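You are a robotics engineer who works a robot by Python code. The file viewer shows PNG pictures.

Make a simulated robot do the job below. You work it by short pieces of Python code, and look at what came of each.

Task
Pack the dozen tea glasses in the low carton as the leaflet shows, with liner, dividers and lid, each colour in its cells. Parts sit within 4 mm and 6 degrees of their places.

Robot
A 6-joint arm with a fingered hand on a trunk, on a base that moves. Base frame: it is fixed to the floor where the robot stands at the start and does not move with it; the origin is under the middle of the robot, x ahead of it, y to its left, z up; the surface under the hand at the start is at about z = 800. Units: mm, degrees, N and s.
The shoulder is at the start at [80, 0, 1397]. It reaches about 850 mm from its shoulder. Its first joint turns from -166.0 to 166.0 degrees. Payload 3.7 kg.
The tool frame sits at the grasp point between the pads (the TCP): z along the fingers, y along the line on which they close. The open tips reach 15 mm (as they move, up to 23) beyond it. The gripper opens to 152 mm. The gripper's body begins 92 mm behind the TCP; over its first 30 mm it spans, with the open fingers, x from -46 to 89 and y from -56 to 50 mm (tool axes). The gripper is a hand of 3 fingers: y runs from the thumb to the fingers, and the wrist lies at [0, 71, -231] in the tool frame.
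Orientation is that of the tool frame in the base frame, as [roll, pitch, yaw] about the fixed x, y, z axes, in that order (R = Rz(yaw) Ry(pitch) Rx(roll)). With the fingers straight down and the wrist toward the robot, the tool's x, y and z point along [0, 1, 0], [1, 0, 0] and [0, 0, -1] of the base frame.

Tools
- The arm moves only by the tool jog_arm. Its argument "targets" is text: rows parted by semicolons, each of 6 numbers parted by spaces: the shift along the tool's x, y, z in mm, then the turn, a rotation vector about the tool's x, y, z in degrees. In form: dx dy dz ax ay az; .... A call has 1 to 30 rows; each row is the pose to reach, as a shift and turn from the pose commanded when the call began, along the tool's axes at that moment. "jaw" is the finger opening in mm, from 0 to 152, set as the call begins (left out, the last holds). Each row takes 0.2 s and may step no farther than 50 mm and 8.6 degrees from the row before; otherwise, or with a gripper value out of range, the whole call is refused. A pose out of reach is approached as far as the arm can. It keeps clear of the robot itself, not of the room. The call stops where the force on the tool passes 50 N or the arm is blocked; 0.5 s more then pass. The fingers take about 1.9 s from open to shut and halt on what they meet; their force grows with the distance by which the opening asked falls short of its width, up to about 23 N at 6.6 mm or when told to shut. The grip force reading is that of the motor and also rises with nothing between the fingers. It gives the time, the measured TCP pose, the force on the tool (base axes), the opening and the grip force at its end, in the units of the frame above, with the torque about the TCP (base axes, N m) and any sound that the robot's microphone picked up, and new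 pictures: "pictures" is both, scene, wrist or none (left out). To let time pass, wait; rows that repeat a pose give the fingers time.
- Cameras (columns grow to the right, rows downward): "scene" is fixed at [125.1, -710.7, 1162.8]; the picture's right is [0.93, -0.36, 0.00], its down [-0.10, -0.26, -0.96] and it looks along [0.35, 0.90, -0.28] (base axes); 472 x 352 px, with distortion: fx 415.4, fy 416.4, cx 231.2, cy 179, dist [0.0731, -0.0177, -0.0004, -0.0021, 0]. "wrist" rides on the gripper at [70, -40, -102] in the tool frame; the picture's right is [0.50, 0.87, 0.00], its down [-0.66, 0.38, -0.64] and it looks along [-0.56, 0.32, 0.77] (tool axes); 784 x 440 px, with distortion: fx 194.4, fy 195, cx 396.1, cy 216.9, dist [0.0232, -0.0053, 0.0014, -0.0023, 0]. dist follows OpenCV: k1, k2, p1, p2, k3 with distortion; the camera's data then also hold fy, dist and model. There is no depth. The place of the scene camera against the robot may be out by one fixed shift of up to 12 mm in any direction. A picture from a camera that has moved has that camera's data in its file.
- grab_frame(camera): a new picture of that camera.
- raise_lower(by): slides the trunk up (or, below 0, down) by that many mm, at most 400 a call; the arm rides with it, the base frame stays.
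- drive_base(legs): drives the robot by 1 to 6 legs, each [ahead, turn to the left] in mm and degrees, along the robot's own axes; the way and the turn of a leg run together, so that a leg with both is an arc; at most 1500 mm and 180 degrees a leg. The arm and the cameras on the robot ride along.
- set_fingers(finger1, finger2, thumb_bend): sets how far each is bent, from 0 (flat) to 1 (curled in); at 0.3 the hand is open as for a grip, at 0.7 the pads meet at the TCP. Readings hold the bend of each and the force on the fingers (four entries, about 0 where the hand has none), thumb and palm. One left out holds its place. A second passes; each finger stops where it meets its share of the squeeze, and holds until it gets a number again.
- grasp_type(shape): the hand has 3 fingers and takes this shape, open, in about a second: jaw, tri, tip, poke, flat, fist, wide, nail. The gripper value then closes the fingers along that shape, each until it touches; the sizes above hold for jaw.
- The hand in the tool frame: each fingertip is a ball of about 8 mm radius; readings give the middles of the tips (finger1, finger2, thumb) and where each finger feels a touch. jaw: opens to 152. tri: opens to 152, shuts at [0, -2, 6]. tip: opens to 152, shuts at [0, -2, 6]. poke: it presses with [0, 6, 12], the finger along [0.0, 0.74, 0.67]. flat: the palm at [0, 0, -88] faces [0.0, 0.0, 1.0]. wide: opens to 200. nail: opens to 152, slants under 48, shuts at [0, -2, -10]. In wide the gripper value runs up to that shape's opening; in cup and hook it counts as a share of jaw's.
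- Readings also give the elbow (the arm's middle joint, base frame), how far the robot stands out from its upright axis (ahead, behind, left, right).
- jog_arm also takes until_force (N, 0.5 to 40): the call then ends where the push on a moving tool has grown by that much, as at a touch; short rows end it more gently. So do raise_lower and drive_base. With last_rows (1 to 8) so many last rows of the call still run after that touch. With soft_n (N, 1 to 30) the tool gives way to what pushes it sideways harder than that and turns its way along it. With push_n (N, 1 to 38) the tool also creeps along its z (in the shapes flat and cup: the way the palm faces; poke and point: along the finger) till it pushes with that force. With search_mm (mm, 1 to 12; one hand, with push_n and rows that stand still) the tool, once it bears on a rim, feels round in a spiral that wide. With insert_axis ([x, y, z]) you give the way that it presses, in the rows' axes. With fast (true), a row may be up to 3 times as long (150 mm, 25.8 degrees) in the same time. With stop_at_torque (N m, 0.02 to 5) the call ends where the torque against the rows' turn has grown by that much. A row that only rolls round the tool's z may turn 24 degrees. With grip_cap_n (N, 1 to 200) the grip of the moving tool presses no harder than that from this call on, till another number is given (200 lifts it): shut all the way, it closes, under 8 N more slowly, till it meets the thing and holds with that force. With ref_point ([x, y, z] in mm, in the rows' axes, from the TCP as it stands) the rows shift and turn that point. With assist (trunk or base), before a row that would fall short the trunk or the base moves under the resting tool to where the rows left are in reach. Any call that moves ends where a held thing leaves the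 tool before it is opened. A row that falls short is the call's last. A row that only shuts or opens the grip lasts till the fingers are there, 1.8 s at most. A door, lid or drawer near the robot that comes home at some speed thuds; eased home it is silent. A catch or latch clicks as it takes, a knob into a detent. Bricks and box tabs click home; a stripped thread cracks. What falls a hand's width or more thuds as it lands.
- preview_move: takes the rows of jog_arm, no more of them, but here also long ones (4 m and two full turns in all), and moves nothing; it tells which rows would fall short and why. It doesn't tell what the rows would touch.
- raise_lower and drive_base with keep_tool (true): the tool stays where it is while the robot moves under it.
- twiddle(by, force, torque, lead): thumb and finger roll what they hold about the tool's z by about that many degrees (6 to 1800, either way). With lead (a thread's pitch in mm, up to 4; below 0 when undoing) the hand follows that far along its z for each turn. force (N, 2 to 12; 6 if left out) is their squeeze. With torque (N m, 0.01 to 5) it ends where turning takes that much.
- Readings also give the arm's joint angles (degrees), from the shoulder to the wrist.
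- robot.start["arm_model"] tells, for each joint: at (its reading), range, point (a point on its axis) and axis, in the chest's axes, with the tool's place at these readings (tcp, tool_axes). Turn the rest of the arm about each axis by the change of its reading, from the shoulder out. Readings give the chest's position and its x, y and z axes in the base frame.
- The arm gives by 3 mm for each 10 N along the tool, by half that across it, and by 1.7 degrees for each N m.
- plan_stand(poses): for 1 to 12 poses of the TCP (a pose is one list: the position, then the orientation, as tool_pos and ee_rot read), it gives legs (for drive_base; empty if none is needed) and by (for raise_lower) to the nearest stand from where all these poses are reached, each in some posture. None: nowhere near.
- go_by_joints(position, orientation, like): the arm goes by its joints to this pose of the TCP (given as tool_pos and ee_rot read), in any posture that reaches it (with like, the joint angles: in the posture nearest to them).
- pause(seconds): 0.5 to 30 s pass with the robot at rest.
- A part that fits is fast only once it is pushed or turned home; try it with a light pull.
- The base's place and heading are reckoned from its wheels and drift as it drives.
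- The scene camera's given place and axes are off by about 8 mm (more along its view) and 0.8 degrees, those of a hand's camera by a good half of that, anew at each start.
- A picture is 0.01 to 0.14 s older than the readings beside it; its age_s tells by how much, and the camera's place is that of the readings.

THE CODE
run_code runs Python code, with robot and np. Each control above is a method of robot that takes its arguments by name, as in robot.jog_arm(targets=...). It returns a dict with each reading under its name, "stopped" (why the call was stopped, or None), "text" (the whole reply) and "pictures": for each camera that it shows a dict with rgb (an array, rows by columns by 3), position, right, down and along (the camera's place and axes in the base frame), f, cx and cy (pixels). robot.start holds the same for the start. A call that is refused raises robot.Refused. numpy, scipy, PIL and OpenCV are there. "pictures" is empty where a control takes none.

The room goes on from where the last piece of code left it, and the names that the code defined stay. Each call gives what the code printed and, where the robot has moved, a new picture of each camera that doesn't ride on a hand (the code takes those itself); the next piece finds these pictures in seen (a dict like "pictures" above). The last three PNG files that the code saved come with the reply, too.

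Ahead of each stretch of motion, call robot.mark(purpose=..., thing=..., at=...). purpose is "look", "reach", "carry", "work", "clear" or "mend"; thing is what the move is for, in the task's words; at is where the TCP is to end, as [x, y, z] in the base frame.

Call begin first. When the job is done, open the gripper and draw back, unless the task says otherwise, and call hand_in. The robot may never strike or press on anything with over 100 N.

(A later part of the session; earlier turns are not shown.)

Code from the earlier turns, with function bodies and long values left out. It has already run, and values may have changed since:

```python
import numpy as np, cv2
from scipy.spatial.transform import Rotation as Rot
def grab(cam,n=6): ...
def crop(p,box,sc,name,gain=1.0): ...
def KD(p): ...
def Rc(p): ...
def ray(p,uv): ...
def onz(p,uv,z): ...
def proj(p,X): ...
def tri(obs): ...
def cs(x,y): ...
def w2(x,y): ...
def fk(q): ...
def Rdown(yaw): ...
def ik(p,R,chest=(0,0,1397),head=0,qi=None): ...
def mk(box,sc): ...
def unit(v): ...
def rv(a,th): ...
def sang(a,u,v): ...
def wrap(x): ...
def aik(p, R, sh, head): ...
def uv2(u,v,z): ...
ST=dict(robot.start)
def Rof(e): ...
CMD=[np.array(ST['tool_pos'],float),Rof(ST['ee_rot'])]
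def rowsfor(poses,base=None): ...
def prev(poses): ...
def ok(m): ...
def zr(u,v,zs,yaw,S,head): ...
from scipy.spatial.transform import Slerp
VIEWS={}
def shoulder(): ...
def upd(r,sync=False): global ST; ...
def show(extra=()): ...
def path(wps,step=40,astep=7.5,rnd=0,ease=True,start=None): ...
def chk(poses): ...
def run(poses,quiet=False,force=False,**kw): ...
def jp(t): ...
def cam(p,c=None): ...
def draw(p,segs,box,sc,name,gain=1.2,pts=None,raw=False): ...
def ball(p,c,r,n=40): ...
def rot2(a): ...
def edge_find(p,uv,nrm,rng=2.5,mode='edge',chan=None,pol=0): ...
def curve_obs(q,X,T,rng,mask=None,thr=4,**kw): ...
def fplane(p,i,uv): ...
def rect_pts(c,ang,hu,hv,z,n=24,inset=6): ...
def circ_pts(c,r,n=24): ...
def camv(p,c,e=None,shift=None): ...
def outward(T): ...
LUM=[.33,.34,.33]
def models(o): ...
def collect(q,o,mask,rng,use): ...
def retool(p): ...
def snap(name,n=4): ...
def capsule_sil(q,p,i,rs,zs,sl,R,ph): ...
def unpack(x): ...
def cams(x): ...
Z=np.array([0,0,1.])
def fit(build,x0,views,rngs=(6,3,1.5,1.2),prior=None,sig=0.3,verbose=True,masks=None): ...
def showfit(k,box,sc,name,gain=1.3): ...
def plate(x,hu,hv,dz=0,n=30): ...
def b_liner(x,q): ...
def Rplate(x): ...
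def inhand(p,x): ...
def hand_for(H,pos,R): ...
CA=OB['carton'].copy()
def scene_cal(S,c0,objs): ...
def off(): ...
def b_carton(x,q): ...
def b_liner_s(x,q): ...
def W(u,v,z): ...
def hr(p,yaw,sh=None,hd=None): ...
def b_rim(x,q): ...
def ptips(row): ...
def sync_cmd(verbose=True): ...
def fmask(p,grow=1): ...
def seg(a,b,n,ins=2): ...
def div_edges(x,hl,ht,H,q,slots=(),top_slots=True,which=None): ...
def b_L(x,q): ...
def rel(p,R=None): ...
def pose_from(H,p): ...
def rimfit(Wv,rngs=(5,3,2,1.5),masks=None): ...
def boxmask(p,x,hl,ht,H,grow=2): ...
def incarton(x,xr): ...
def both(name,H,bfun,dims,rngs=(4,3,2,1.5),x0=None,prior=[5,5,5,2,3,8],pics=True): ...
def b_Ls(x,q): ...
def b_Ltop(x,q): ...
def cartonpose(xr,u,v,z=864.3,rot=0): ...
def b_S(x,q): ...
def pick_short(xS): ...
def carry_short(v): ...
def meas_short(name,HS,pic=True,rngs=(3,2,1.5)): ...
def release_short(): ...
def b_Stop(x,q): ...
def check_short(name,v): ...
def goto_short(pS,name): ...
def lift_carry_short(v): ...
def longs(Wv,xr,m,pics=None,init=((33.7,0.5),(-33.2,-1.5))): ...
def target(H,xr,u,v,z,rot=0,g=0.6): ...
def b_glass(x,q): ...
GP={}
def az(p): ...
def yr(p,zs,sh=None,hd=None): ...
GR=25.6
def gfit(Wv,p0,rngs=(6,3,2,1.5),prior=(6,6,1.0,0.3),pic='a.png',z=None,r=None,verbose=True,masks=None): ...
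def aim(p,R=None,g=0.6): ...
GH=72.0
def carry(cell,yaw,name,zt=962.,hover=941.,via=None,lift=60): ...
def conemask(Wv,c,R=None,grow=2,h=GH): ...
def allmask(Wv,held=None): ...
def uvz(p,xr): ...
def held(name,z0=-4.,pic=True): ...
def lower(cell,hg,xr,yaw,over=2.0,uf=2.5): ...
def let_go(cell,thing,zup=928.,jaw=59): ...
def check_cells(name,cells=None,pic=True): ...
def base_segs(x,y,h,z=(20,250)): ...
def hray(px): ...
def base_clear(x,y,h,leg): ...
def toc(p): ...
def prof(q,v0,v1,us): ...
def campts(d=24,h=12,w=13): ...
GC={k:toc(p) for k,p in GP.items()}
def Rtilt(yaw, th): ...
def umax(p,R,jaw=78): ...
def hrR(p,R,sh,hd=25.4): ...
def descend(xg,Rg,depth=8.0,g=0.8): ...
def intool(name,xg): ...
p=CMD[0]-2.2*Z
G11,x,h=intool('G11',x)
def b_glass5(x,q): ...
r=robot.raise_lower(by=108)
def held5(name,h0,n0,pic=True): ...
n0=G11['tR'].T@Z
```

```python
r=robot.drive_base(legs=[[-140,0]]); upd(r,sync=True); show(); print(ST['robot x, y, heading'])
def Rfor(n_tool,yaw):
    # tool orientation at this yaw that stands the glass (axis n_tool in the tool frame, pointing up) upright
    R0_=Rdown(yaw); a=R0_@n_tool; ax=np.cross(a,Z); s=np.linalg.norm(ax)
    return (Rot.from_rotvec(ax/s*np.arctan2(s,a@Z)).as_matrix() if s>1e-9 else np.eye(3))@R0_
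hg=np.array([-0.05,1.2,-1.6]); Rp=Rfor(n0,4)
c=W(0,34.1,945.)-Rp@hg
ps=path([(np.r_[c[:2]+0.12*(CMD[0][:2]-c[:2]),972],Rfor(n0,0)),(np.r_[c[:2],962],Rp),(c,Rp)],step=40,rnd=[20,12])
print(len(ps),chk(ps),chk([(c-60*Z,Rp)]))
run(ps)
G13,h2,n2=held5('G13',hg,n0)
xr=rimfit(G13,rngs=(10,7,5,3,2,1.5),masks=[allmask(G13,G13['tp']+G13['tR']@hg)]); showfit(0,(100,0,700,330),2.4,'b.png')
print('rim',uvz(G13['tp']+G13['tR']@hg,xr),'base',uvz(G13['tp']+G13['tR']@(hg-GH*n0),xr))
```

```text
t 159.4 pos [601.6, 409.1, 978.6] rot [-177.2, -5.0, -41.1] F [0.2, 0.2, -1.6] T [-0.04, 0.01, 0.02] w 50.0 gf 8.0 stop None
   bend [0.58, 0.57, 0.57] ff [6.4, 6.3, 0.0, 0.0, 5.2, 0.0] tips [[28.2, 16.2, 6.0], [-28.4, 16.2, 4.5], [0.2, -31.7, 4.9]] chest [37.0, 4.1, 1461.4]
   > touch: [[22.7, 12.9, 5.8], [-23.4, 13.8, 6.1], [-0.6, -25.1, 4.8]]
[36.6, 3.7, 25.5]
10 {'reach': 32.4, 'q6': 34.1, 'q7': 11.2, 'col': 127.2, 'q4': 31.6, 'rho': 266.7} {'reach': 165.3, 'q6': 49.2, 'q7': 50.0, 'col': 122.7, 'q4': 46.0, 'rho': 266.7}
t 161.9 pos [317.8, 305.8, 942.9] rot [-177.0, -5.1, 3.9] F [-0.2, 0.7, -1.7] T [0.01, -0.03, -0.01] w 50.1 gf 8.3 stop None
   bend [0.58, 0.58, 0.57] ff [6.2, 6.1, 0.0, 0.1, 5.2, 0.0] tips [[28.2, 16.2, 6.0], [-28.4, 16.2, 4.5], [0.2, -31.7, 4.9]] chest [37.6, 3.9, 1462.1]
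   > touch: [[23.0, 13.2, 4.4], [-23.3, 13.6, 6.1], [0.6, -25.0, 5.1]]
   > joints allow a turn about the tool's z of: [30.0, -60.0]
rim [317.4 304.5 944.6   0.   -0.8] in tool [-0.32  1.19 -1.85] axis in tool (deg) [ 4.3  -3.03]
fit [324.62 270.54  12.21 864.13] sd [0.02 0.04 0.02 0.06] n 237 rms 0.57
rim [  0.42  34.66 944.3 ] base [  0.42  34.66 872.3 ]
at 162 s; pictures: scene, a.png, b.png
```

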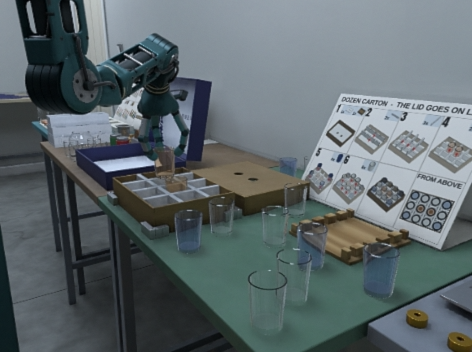

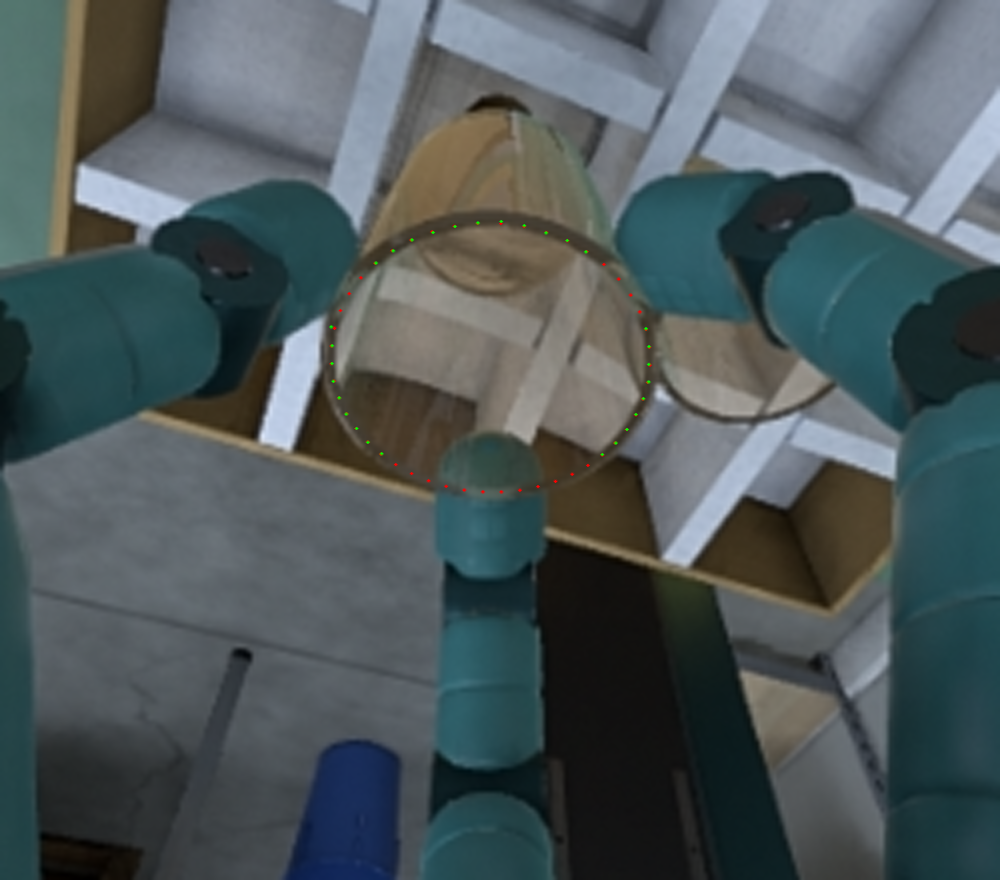

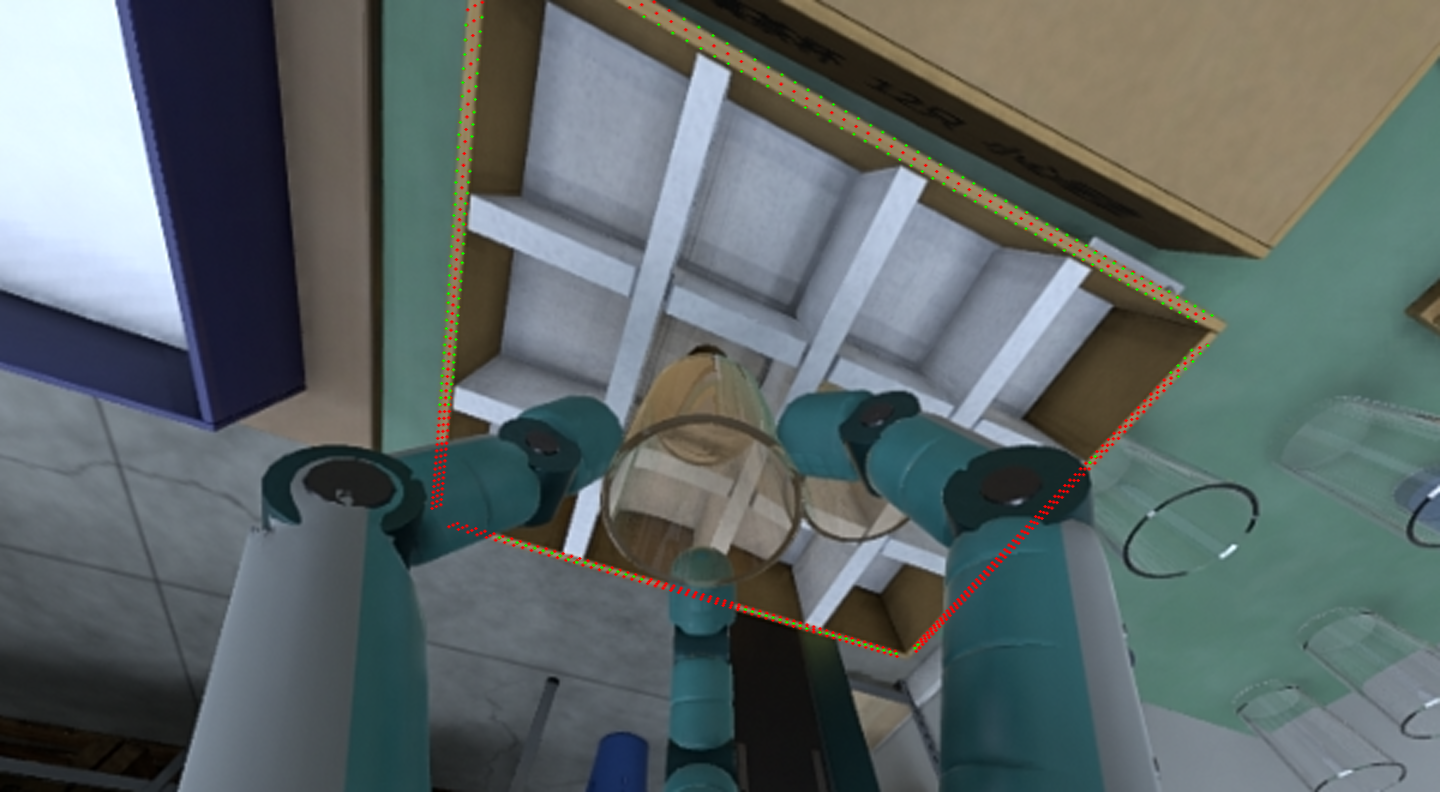

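```python
def lower(cell,hg,xr,R,over=1.2,uf=2.0,n=12):
    if np.isscalar(R): R=Rdown(R)
    top=cartonpose(xr,cell[0],cell[1],814.2+GH)[:3]
    p,Rc_=aim(top-R@hg,R,g=0.5); z0=CMD[0][2]; zs=list(np.linspace(z0,p[2]-over,n+1)[1:])
    ps=[(np.r_[CMD[0][:2]+(p[:2]-CMD[0][:2])*min(1,(i+1)/2),z],Rc_) for i,z in enumerate(zs)]
    return run(ps,until_force=uf)
lower((0,34.1),hg,xr,Rp)
G14,h2,n2=held5('G14',hg,n0)
xr=rimfit(G14,masks=[allmask(G14,G14['tp']+G14['tR']@hg)])
print('rim',uvz(G14['tp']+G14['tR']@h2,xr),'base',uvz(G14['tp']+G14['tR']@(h2-GH*n0),xr))
```

```text
t 164.8 pos [318.3, 305.9, 883.7] rot [-177.0, -5.1, 3.9] F [-1.3, -0.5, -1.1] T [0.02, 0.03, 0.0] w 50.8 gf 7.7 stop None
   bend [0.58, 0.58, 0.57] ff [5.9, 5.9, 0.0, 0.0, 5.0, 0.1] tips [[28.2, 16.2, 6.0], [-28.4, 16.2, 4.5], [0.2, -31.7, 4.9]] chest [37.2, 3.4, 1462.1]
   > touch: [[22.4, 12.9, 5.5], [-23.3, 14.7, 5.0], [-0.3, -25.4, 4.9]]
   > joints allow a turn about the tool's z of: [30.0, -80.0]
rim [317.9 304.5 885.5  -0.5   0.6] in tool [-0.36  1.26 -1.94] axis in tool (deg) [ 5.71 -3.43]
fit [324.72 270.69  12.26 864.49] sd [0.02 0.02 0.01 0.02] n 243 rms 0.66
rim [  0.49  34.5  885.04] base [  0.49  34.5  813.04]
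at 165 s; pictures: scene, a.png
```

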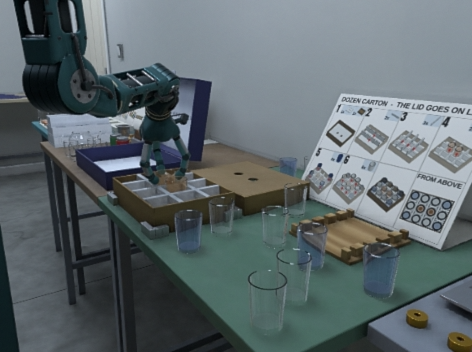

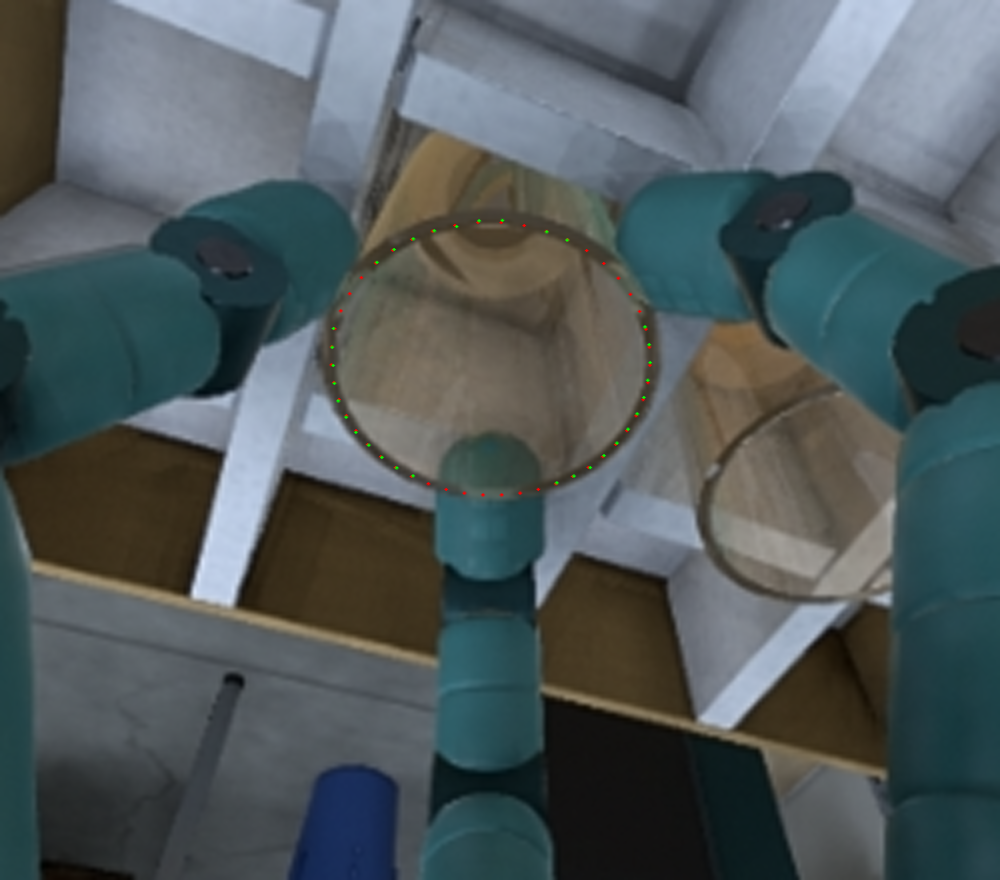

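```python
let_go((0,34.1),'amber glass')
G15,xr,o=check_cells('G15')
sh,hd=shoulder(); print(sh,hd)
for k in GP: GP[k]=W(GC[k][0],GC[k][1],873.)
for k,p in GP.items(): print(k,np.round(p,1),round(az(p)),yr(p,(870,)),yr(p,(870,962)))
for u in (-68.2,0,68.2):
    for v in (-102.3,-34.1,34.1,102.3):
        p=W(u,v,0); print(u,v,np.round(p[:2]),round(az(p)),yr(p,(883,)),yr(p,(883,972)))
```

```text
t 167.1 pos [317.1, 307.0, 927.7] rot [-177.0, -5.2, 3.9] F [-0.1, 0.0, 0.1] T [0.0, -0.01, -0.01] w 59.8 gf 0.1 stop None
   bend [0.55, 0.55, 0.54] ff [0.1, 0.1, 0.1, 0.1, 0.1, 0.0] tips [[31.8, 19.4, 6.5], [-33.5, 18.7, 6.5], [-0.2, -38.4, 6.0]] chest [37.1, 3.4, 1462.1]
   > joints allow a turn about the tool's z of: [30.0, -60.0]
fit [324.07 271.75  12.23 864.53] sd [0.02 0.03 0.02 0.04] n 244 rms 0.6
(0, -34.1) off [-0.4 -0.3] z 886.7 n 25
(0, 34.1) off [2.  0.9] z 886.7 n 48
[ 109.4    37.66 1462.09] 25.358166497294004
blue1 [309.8  38.4 873. ] 0 (-47, 15) (-47, -12)
clear1 [393.5  88.  873. ] 10 (-73, 32) (-71, 4)
clear2 [592.8 122.6 873. ] 10 (-73, -3) (-71, -3)
clear3 [475.6  -2.5 873. ] -6 (-89, 31) (-86, -4)
amber1 [380.8 -69.2 873. ] -21 (-104, 0) (-102, -27)
blue2 [ 498.  -104.6  873. ] -20 (-102, 48) (-100, -11)
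clear4 [ 415.8 -188.8  873. ] -36 (-119, 6) (-117, -33)
blue4 [702.9 372.8 873. ] 29 None None
clear5 [ 347.9 -237.5  873. ] -49 (-131, -14) (-129, -47)
blue3 [ 554.6 -218.   873. ] -30 (-113, -62) (-111, -62)
amber2 [729.7 470.9 873. ] 35 None None
clear6 [779.8 361.8 873. ] 26 None None
-68.2 -102.3 [280. 157.] 35 (7, 46) (7, 21)
-68.2 -34.1 [265. 223.] 50 (-11, 63) (-11, 38)
-68.2 34.1 [251. 290.] 61 (-22, 78) (-20, 52)
-68.2 102.3 [236. 357.] 68 (-14, 92) (-12, 65)
0 -102.3 [346. 171.] 29 (-53, 45) (-51, 19)
0 -34.1 [332. 238.] 42 (-41, 60) (-38, 34)
0 34.1 [317. 304.] 52 (-30, 75) (-28, 48)
0 102.3 [303. 371.] 60 (-22, 95) (-20, 62)
68.2 -102.3 [413. 185.] 26 (-56, 49) (-54, 22)
68.2 -34.1 [398. 252.] 37 (-46, 64) (-43, 35)
68.2 34.1 [384. 319.] 46 (-36, 84) (-34, 49)
68.2 102.3 [370. 385.] 53 (-29, 102) (-27, 64)
at 167 s; pictures: scene, b.png
```

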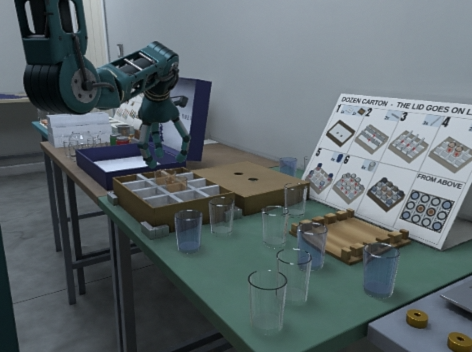

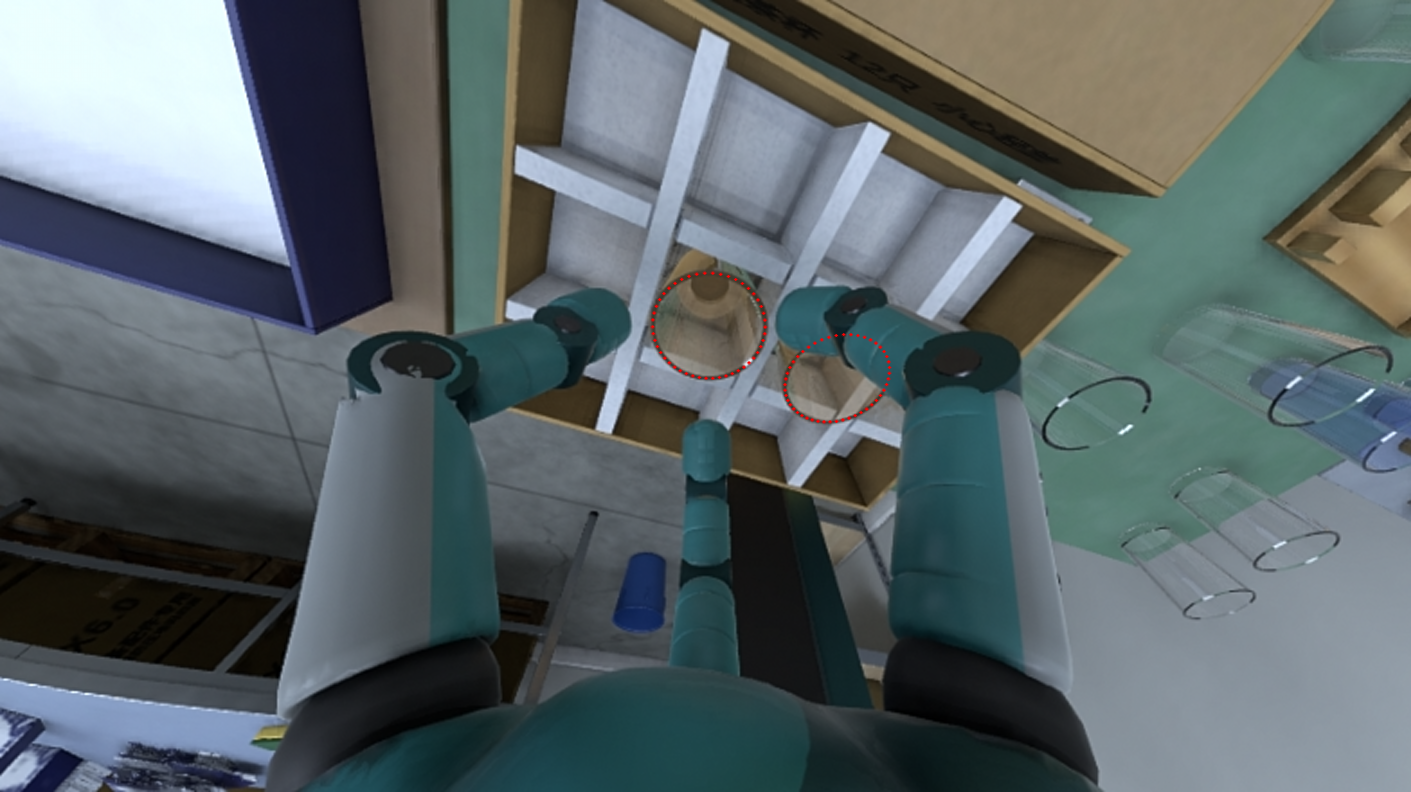

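```python
def yawof(R): return Rot.from_matrix(R).as_euler('xyz',degrees=True)[2]
def okall(ps,col=42):
    w=chk(ps); return 'q6' in w and w['reach']>5 and w['q6']>1.5 and w['q7']>2.5 and w['col']>col and w['q4']>2, w
def travel(p1,R1,zt,up=0,rnd=(35,20),step=40,start=None,pre=[]):
    """rise to zt, travel (bent round the trunk only as far as needed), sink to p1"""
    p0,R0_=(start or CMD); sh,_=shoulder(); sl=Slerp([0,1],Rot.from_matrix(np.array([R0_,R1])))
    a0,a1=np.radians(az(p0)),np.radians(az(p1)); r0,r1=np.hypot(*(p0-sh)[:2]),np.hypot(*(p1-sh)[:2]); best=None
    for b in (0,0.5,1.0,1.5,2):
        wps=[]
        if zt-p0[2]>12: wps.append((np.r_[p0[:2],zt],R0_))
        n0_=len(wps)
        for t in (0.25,0.5,0.75):
            lin=p0[:2]+(p1[:2]-p0[:2])*t; a=a0+(a1-a0)*t; pol=sh[:2]+(r0+(r1-r0)*t)*np.array([np.cos(a),np.sin(a)])
            wps.append((np.r_[lin+(pol-lin)*b,zt],sl(t).as_matrix()))
        wps+=[(np.r_[p1[:2],zt],R1),(np.array(p1,float),R1)]
        ps=pre+path(wps,step=step,rnd=[rnd[0]]*n0_+[30]*3+[rnd[1]],start=(p0,R0_)); g,w=okall(ps)
        if g: print('rows',len(ps),'bend',b,w); return ps
        best=w
    raise RuntimeError(str(best))
def reach(k,yaw,thing,name,zt=930.,zh=906.,jaw=76):
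    g=GP[k]; ps=travel(np.array([g[0],g[1],zh]),Rdown(yaw),zt,rnd=(20,24))
    robot.mark(purpose='reach',thing=thing,at=[float(g[0]),float(g[1]),871.0])
    run(ps,jaw=jaw)
    Wv=snap(name,6); xg=gfit(Wv,g,prior=(6,6,0.7,0.05)); print('moved by',np.round(xg[:2]-g[:2],1)); crop(Wv,(0,0,784,440),1.5,'b.png',1.3); return Wv,xg
yaw=-18
G16,xg=reach('blue1',yaw,'blue glass','G16')
```

```text
rows 9 bend 0 {'reach': 208.7, 'q6': 14.1, 'q7': 45.3, 'col': 46.1, 'q4': 23.2, 'rho': 181.8}
t 169.4 pos [309.4, 37.5, 905.2] rot [-179.8, 0.1, -17.7] F [0.5, 0.4, 0.6] T [0.0, -0.02, 0.0] w 75.9 gf 0.2 stop None
   bend [0.5, 0.5, 0.5] ff [0.0, 0.0, 0.0, 0.1, 0.0, 0.0] tips [[40.1, 23.2, 5.8], [-39.1, 23.0, 5.5], [0.1, -45.8, 5.7]] chest [37.2, 3.1, 1461.0]
   > joints allow a turn about the tool's z of: [30.0, -20.0]
fit [307.56  34.81 874.75  25.64] sd [0.28 0.14 0.45 0.05] n 47 rms 1.07
moved by [-2.3 -3.6]
at 169 s; pictures: scene, a.png, b.png
```

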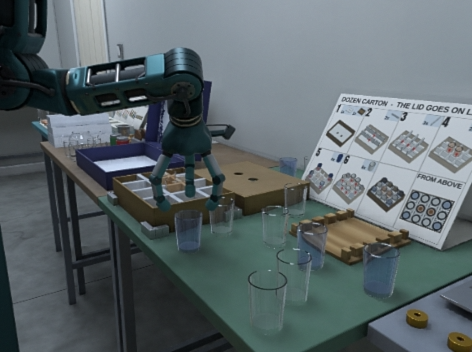

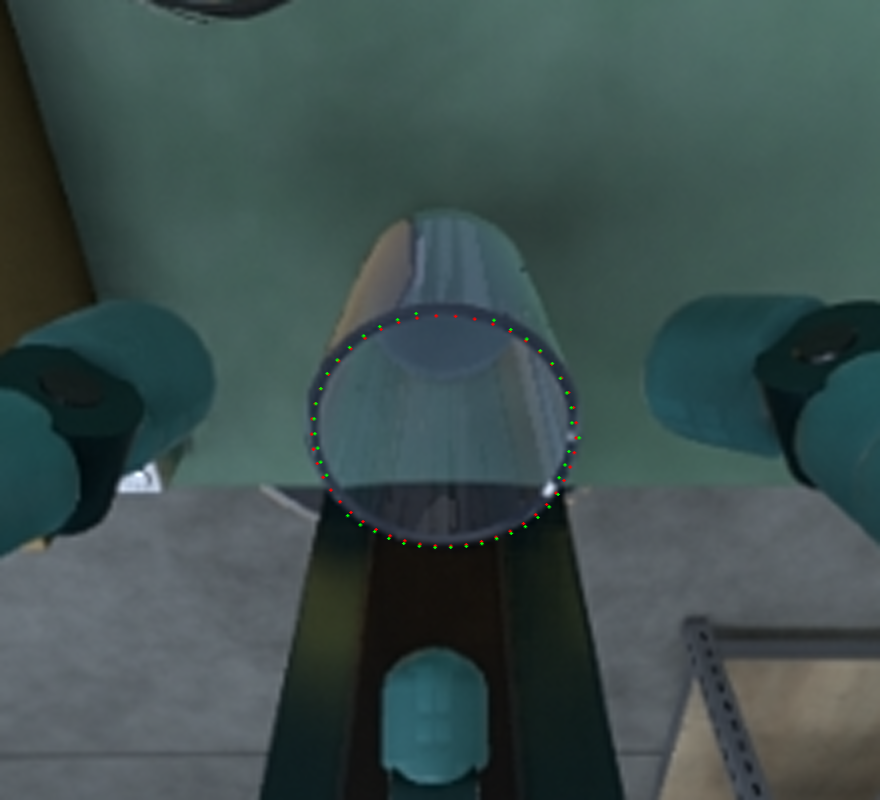

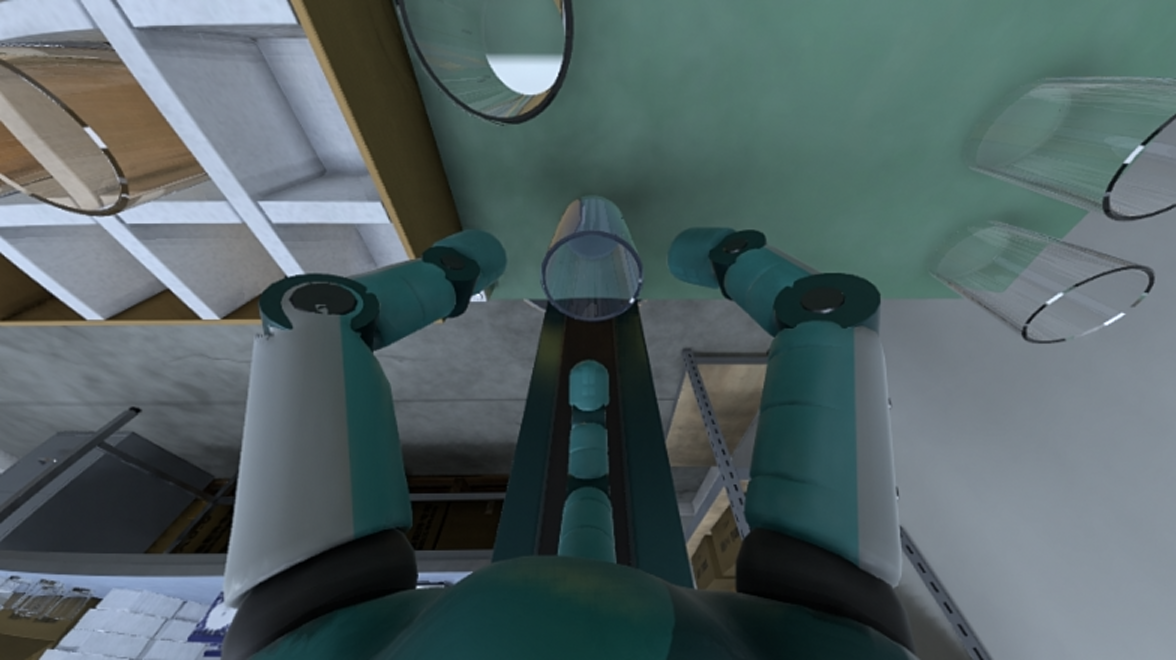

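```python
def grip(xg,R,name,depth=8.0):
    descend(xg,R,depth=depth)
    Wv,x,h=intool(name,np.r_[xg[:2],873.])
    if np.hypot(*h[:2])>3.5 or not(-6.5<h[2]<0.5): raise RuntimeError('off centre: '+str(h))
    run([(CMD[0].copy(),CMD[1])],jaw=40,grip_cap_n=8)
    if min(ST['finger forces'][i] for i in (0,1,4))<1.0 or not 46<ST['width']<54: raise RuntimeError('poor grip')
    return h, Rof(ST['ee_rot']).T@Z
def bring(cell,yaw,thing,name,h,n0,zt=972.,hz=945.):
    R=Rfor(n0,yaw); hg=np.array([0,0,h[2]]); c=W(cell[0],cell[1],hz)-R@hg
    p8=(CMD[0]+8*Z,CMD[1]); ps=travel(c,R,zt+hg[2]+2,start=p8,pre=[p8],rnd=(30,14))
    robot.mark(purpose='carry',thing=thing,at=list(map(float,c-(hz-886)*Z)))
    run(ps)
    Wv,hg,xr=held(name,z0=h[2]); return hg,xr,R
h,n0=grip(xg,Rdown(yaw),'G17')
cell=(-68.2,-102.3)
hg,xr,Rp=bring(cell,14,'blue glass','G18',h,n0,zt=962.)
```

```text
t 170.7 pos [307.5, 33.6, 869.9] rot [-179.9, 0.1, -17.7] F [-0.3, -0.1, 0.2] T [0.0, -0.02, 0.02] w 75.9 gf 0.1 stop None
   bend [0.5, 0.5, 0.5] ff [0.0, 0.0, 0.0, 0.1, 0.0, 0.0] tips [[40.1, 23.2, 5.8], [-39.1, 23.0, 5.5], [0.1, -45.8, 5.7]] chest [37.3, 2.9, 1461.0]
   > joints allow a turn about the tool's z of: [30.0, -30.0]
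rim [307.1  33.3 871.6] in tool [-0.29  0.37 -1.67]
t 171.6 pos [308.0, 33.4, 870.1] rot [-179.9, 0.1, -17.7] F [0.5, 1.2, -0.2] T [0.0, -0.01, 0.05] w 50.0 gf 7.7 stop None
   bend [0.57, 0.57, 0.57] ff [4.9, 5.1, 0.1, 0.1, 4.3, 0.0] tips [[27.9, 16.0, 5.3], [-28.3, 16.2, 6.0], [0.3, -31.0, 5.0]] chest [37.5, 2.8, 1461.0]
   > mean force: [-0.33, 0.06, -0.09]
   > touch: [[23.3, 14.0, 5.4], [-22.9, 12.5, 6.0], [-0.8, -24.5, 5.2]]
   > joints allow a turn about the tool's z of: [30.0, -30.0]
rows 10 bend 0 {'reach': 208.8, 'q6': 6.3, 'q7': 66.4, 'col': 54.0, 'q4': 16.4, 'rho': 181.9}
t 174.1 pos [280.8, 155.7, 941.3] rot [-179.8, 0.1, 13.9] F [0.7, -0.4, -1.7] T [-0.01, -0.02, 0.0] w 49.6 gf 8.6 stop None
   bend [0.58, 0.58, 0.57] ff [6.3, 6.2, 0.0, 0.0, 5.4, 0.0] tips [[27.9, 16.0, 5.3], [-28.3, 16.2, 6.0], [0.3, -31.0, 5.0]] chest [37.4, 2.8, 1461.0]
   > touch: [[23.6, 13.7, 4.5], [-22.6, 12.3, 5.2], [-0.5, -25.3, 4.9]]
   > joints allow a turn about the tool's z of: [20.0, -10.0]
fit [325.61 270.82  12.28 864.35] sd [0.65 0.69 0.03 1.4 ] n 166 rms 0.68
in tool [ 1.14 -0.83 -6.01] rim in carton [ -67.14 -102.12  946.96] base [ -67.27 -101.87  874.96]
at 174 s; pictures: scene, a.png
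```

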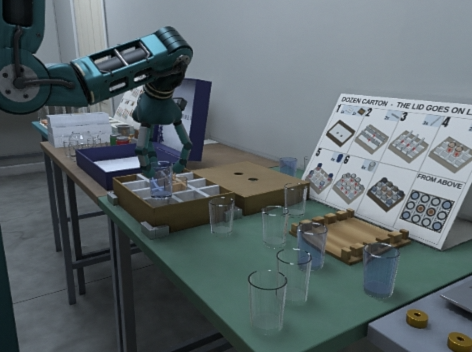

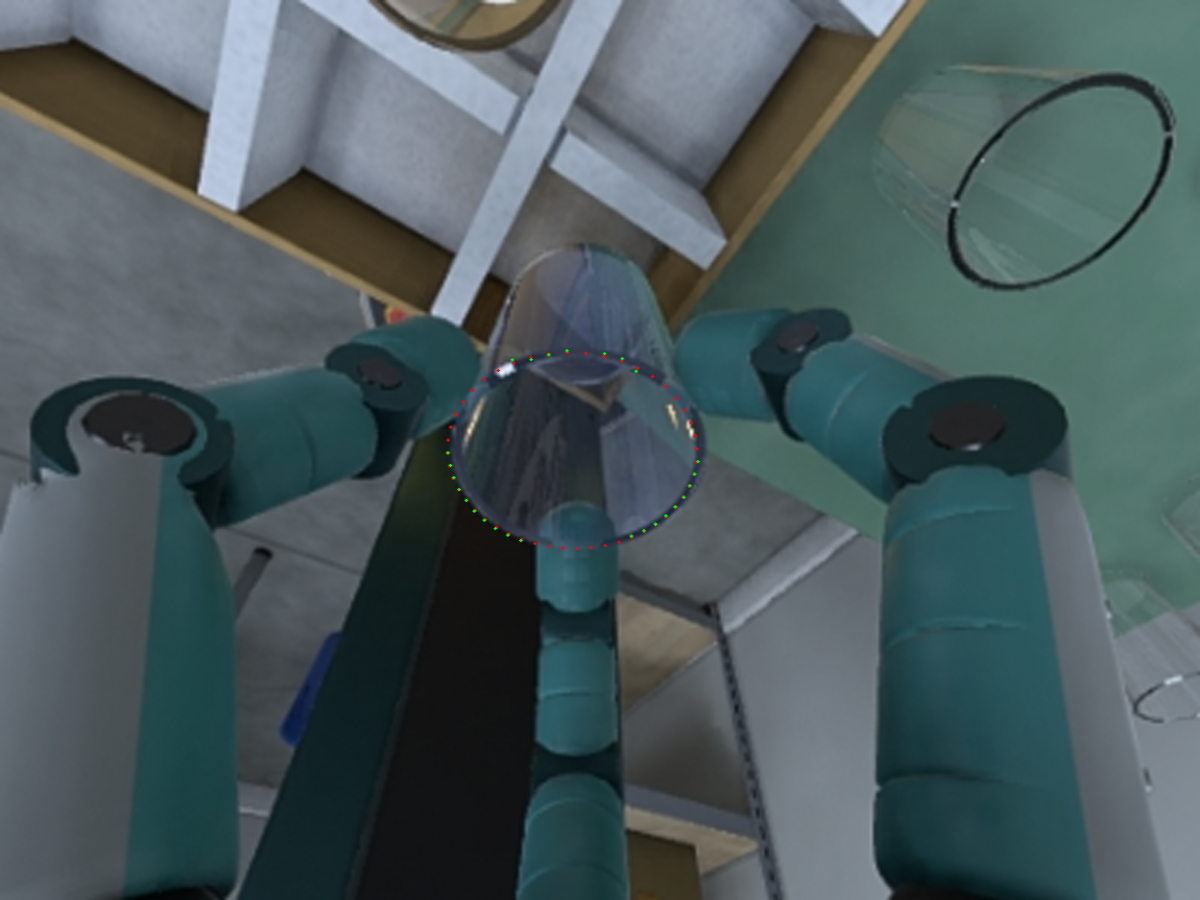

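```python
def rimfit(Wv,rngs=(5,3,2,1.5),masks=None):
    def b(x,q): return b_rim(np.r_[x,CA[3],CA[4],3.55],q)
    return fit(b,[CA[0],CA[1],CA[2],CA[5]],[Wv],rngs=rngs,prior=[3,3,.5,0.7],masks=masks)
def tipcentre():
    T=np.array(ST['fingertips'])[:,:2]; A=2*(T[1:]-T[0]); b=(T[1:]**2).sum(1)-(T[0]**2).sum(); return np.linalg.solve(A,b)
hg=np.r_[tipcentre(),-2.6]; print(hg)
G18=VIEWS['G18']; xr=rimfit(G18,masks=[allmask(G18,G18['tp']+G18['tR']@hg)]); print(uvz(G18['tp']+G18['tR']@hg,xr))
lower(cell,hg,xr,Rp)
def down(name,hg,n0=None):
    Wv=snap(name,6); c=Wv['tp']+Wv['tR']@hg; xr=rimfit(Wv,masks=[allmask(Wv,c)]); d=uvz(c,xr); print('rim in carton',d)
    draw(Wv,[circ_pts(c,GR,48)[0]],(200,60,600,360),3,'a.png',1.3); return d,xr
d,xr=down('G19',hg)
```

```text
[-0.25  0.93 -2.6 ]
fit [325.49 270.69  12.28 864.08] sd [0.31 0.33 0.03 0.66] n 166 rms 0.69
[ -68.34 -103.81  943.82]
t 177.3 pos [279.8, 157.3, 882.4] rot [-179.8, 0.0, 13.9] F [0.0, -0.2, 0.0] T [-0.06, -0.01, -0.03] w 49.7 gf 8.4 stop stopped in row 12: the force on the tool changed by as much as was asked; the commanded pose now lies on the row's line, as far along as the tool got
   bend [0.58, 0.58, 0.57] ff [6.2, 6.4, 0.0, 0.1, 5.4, 0.1] tips [[27.9, 16.0, 5.3], [-28.3, 16.2, 6.0], [0.3, -31.0, 5.0]] chest [37.4, 2.9, 1461.0]
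   > touch: [[22.7, 13.6, 4.9], [-22.7, 12.9, 4.5], [-1.3, -25.0, 5.0]]
   > joints allow a turn about the tool's z of: [20.0, -30.0]
   > stopped in row 12: the force on the tool changed by as much as was asked; the commanded pose now lies on the row's line, as far along as the tool got
fit [324.26 270.87  12.25 864.53] sd [0.43 0.46 0.04 0.62] n 112 rms 0.85
rim in carton [ -67.77 -102.5   884.47]
at 177 s; pictures: scene, a.png
```

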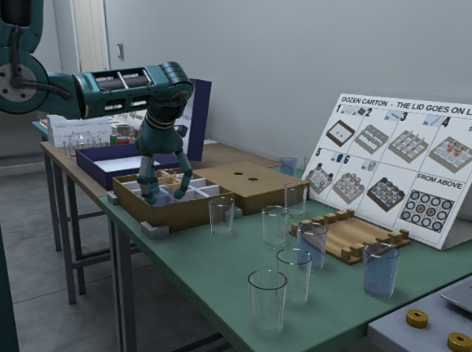

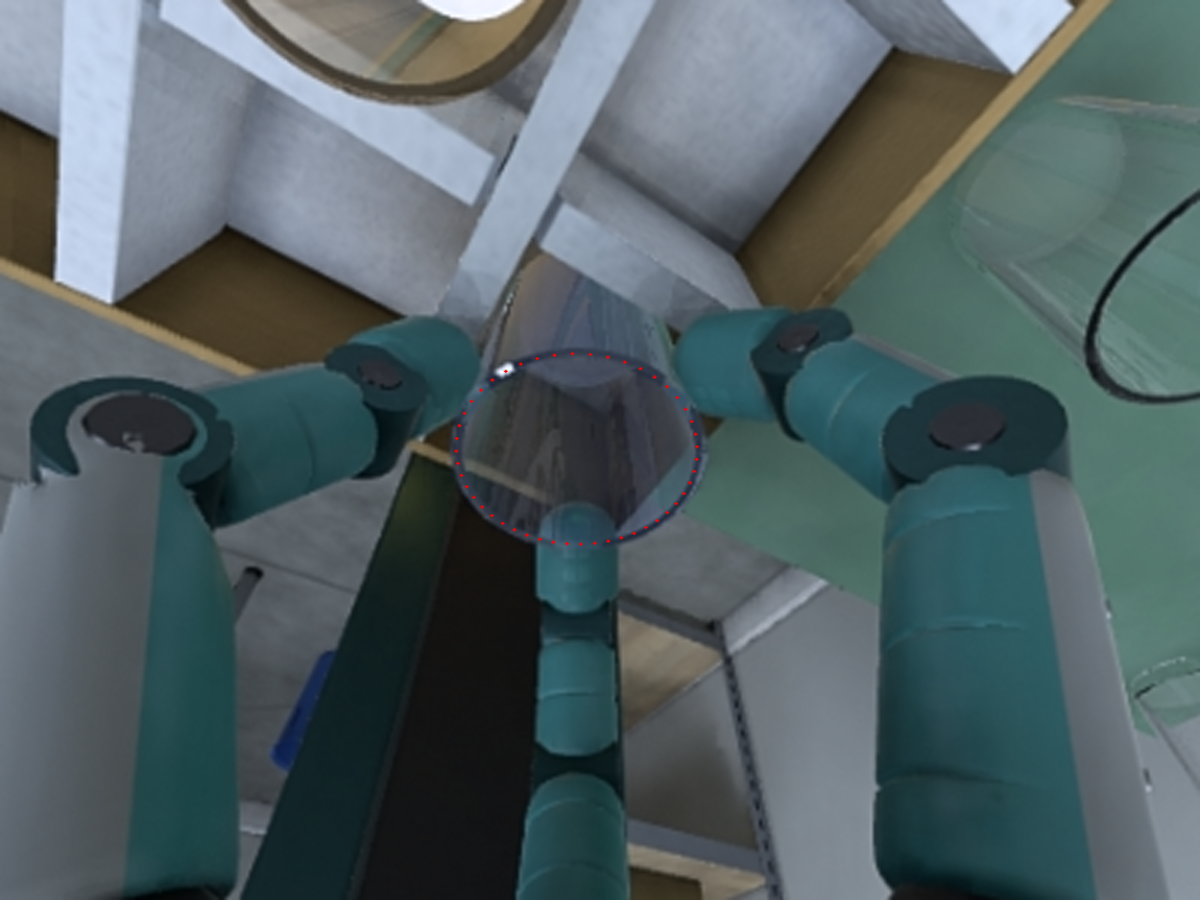

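```python
let_go(cell,'blue glass')
G20,xr,o=check_cells('G20',cells=[cell],pic=False); showfit(0,(270,80,520,300),4,'c.png')
yaw=-30
G21,xg=reach('blue2',yaw,'blue glass','G21')
```

```text
t 179.6 pos [280.3, 157.9, 929.0] rot [-179.8, 0.0, 13.9] F [-0.1, 0.6, -0.7] T [-0.01, 0.01, 0.03] w 60.0 gf 0.0 stop None
   bend [0.55, 0.55, 0.54] ff [0.0, 0.0, 0.1, 0.0, 0.0, 0.1] tips [[32.8, 19.3, 5.9], [-31.4, 19.9, 5.7], [0.0, -38.4, 6.2]] chest [37.4, 2.9, 1461.0]
   > joints allow a turn about the tool's z of: [20.0, -20.0]
fit [324.11 270.73  12.29 863.92] sd [0.09 0.07 0.03 0.12] n 146 rms 0.73
(-68.2, -102.3) off [ 1.4 -0.1] z 885.6 n 34
rows 11 bend 0 {'reach': 86.5, 'q6': 6.6, 'q7': 72.9, 'col': 60.2, 'q4': 25.4, 'rho': 199.8}
t 182.1 pos [500.3, -102.6, 906.5] rot [-180.0, 0.1, -29.8] F [0.3, -0.1, 0.4] T [0.01, -0.03, 0.01] w 75.9 gf 0.1 stop None
   bend [0.51, 0.5, 0.5] ff [0.0, 0.0, 0.0, 0.0, 0.0, 0.0] tips [[39.9, 23.5, 5.7], [-39.6, 23.6, 6.2], [-0.4, -45.4, 6.1]] chest [37.2, 3.0, 1461.0]
   > joints allow a turn about the tool's z of: [70.0, -50.0]
fit [ 498.55 -105.51  872.68   25.59] sd [0.25 0.11 0.41 0.05] n 49 rms 0.5
moved by [ 0.5 -1. ]
at 182 s; pictures: scene, c.png, a.png, b.png
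```

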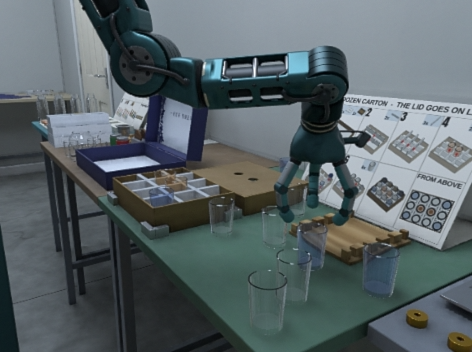

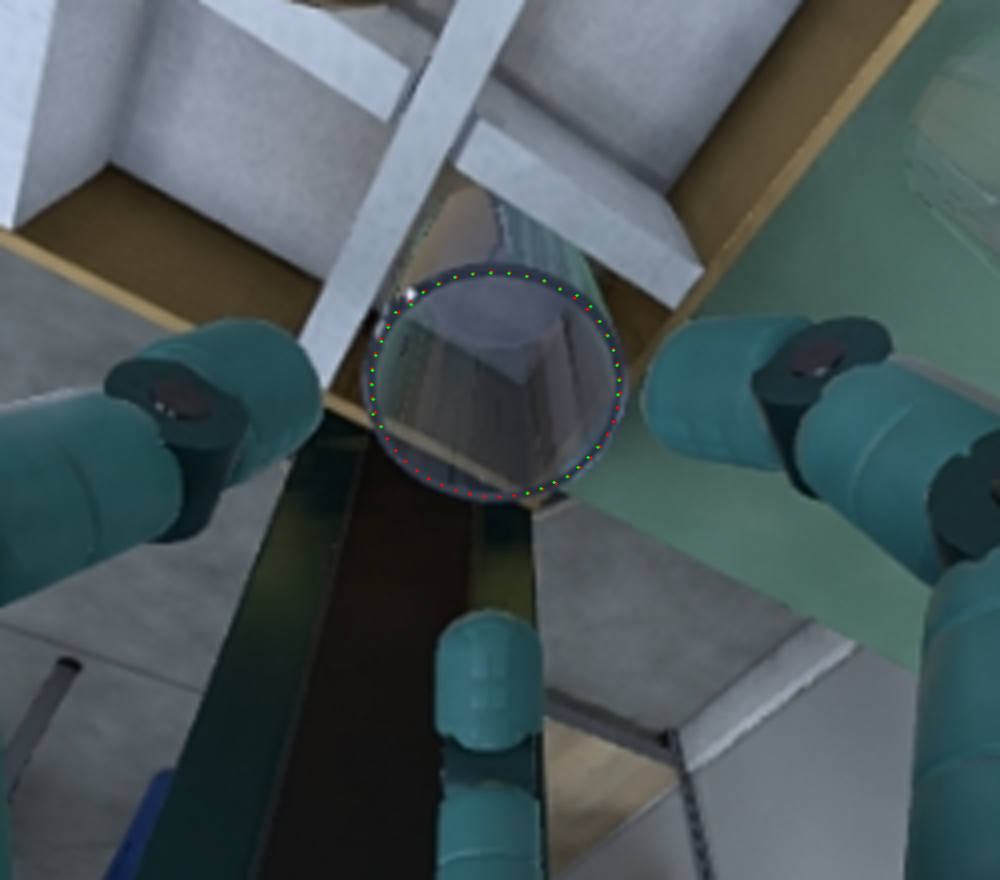

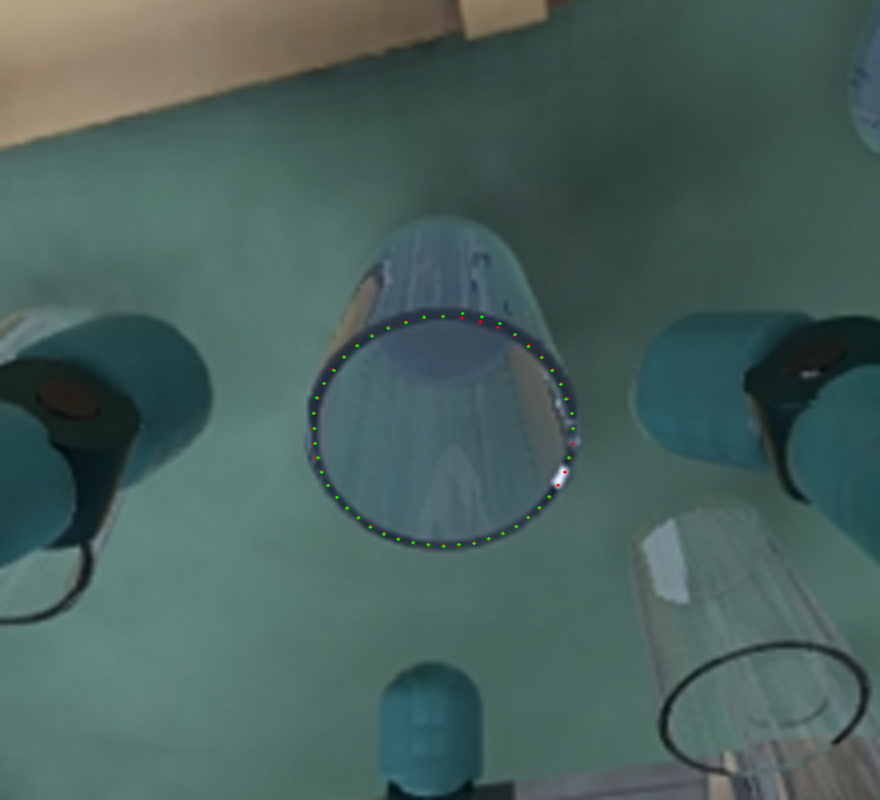

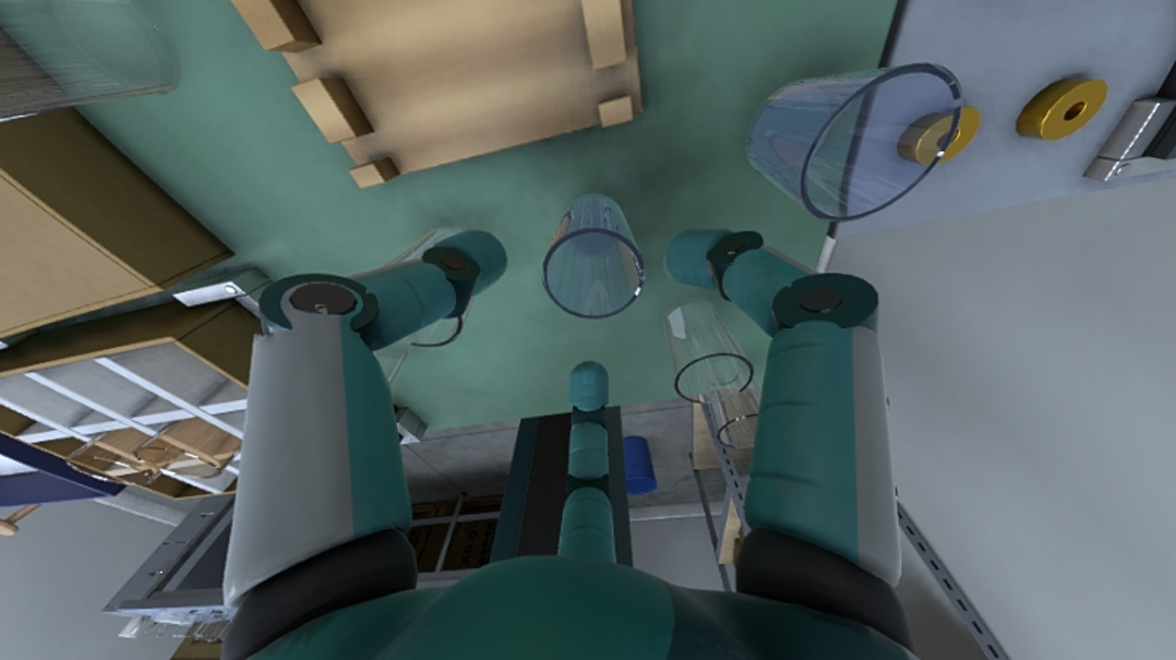

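```python
def grip(xg,R,name,depth=8.0):
    descend(xg,R,depth=depth)
    Wv,x,h=intool(name,np.r_[xg[:2],873.])
    if np.hypot(*h[:2])>3.5 or not(-7<h[2]<0.5): raise RuntimeError('off centre: '+str(h))
    z1=ST['tool_pos'][2]
    run([(CMD[0].copy(),CMD[1])],jaw=40,grip_cap_n=8)
    if min(ST['finger forces'][i] for i in (0,1,4))<1.0 or not 46<ST['width']<54: raise RuntimeError('poor grip')
    hz=0.5*h[2]+0.5*((z1+ST['tool_pos'][2])/2-872.7)
    return np.r_[tipcentre(),hz], Rof(ST['ee_rot']).T@Z
def bring(cell,yaw,thing,name,h,n0,zt=972.,hz=945.):
    R=Rfor(n0,yaw); c=W(cell[0],cell[1],hz)-R@h
    p8=(CMD[0]+8*Z,CMD[1]); ps=travel(c,R,zt+h[2]+2,start=p8,pre=[p8],rnd=(30,14))
    robot.mark(purpose='carry',thing=thing,at=list(map(float,c-(hz-886)*Z)))
    run(ps)
    hg=np.r_[(tipcentre()+h[:2])/2,h[2]]; d,xr=down(name,hg); print('in tool',hg,'off',d[:2]-cell); return hg,xr,R
h,n0=grip(xg,Rdown(yaw),'G22')
cell=(68.2,-102.3)
hg,xr,Rp=bring(cell,-28,'blue glass','G23',h,n0,zt=964.)
```

```text
t 183.2 pos [498.2, -105.4, 870.9] rot [-180.0, 0.0, -29.8] F [-1.4, -0.4, -0.2] T [0.0, 0.01, 0.0] w 75.9 gf 0.1 stop None
   bend [0.51, 0.5, 0.5] ff [0.0, 0.1, 0.1, 0.1, 0.0, 0.0] tips [[39.9, 23.5, 5.7], [-39.6, 23.6, 6.2], [-0.4, -45.4, 6.1]] chest [37.5, 2.8, 1461.0]
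   > joints allow a turn about the tool's z of: [70.0, -270.0]
rim [ 497.8 -104.8  873.1] in tool [-0.64 -0.31 -2.15]
t 184.2 pos [498.1, -105.3, 870.6] rot [-180.0, 0.0, -29.8] F [0.2, -1.2, 0.2] T [0.0, -0.04, 0.02] w 50.2 gf 8.3 stop None
   bend [0.58, 0.57, 0.57] ff [5.1, 6.0, 0.0, 0.0, 5.4, 0.0] tips [[26.8, 15.9, 5.0], [-27.8, 15.8, 6.0], [0.4, -31.6, 4.7]] chest [37.7, 2.7, 1461.0]
   > mean force: [-0.15, 0.35, 0.0]
   > touch: [[22.1, 13.1, 4.7], [-23.6, 14.1, 5.1], [-1.1, -26.3, 4.5]]
   > joints allow a turn about the tool's z of: [70.0, -270.0]
rows 13 bend 0 {'reach': 69.4, 'q6': 12.4, 'q7': 32.9, 'col': 144.9, 'q4': 32.0, 'rho': 283.4}
t 187.3 pos [414.8, 187.7, 943.2] rot [179.9, -0.1, -27.9] F [0.6, 0.4, -0.7] T [0.0, -0.03, 0.02] w 50.1 gf 7.6 stop None
   bend [0.58, 0.57, 0.57] ff [5.2, 6.0, 0.1, 0.1, 5.5, 0.0] tips [[26.8, 15.9, 5.0], [-27.8, 15.8, 6.0], [0.4, -31.6, 4.7]] chest [37.5, 2.7, 1461.0]
   > touch: [[22.2, 13.3, 5.4], [-23.0, 13.2, 5.3], [-1.0, -26.7, 5.5]]
   > joints allow a turn about the tool's z of: [30.0, -60.0]
fit [325.53 271.08  12.14 863.24] sd [0.04 0.06 0.02 0.09] n 186 rms 0.73
rim in carton [ 69.4  -99.96 946.01]
in tool [-0.47 -0.03 -2.05] off [1.2  2.34]
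at 187 s; pictures: scene, a.png
```

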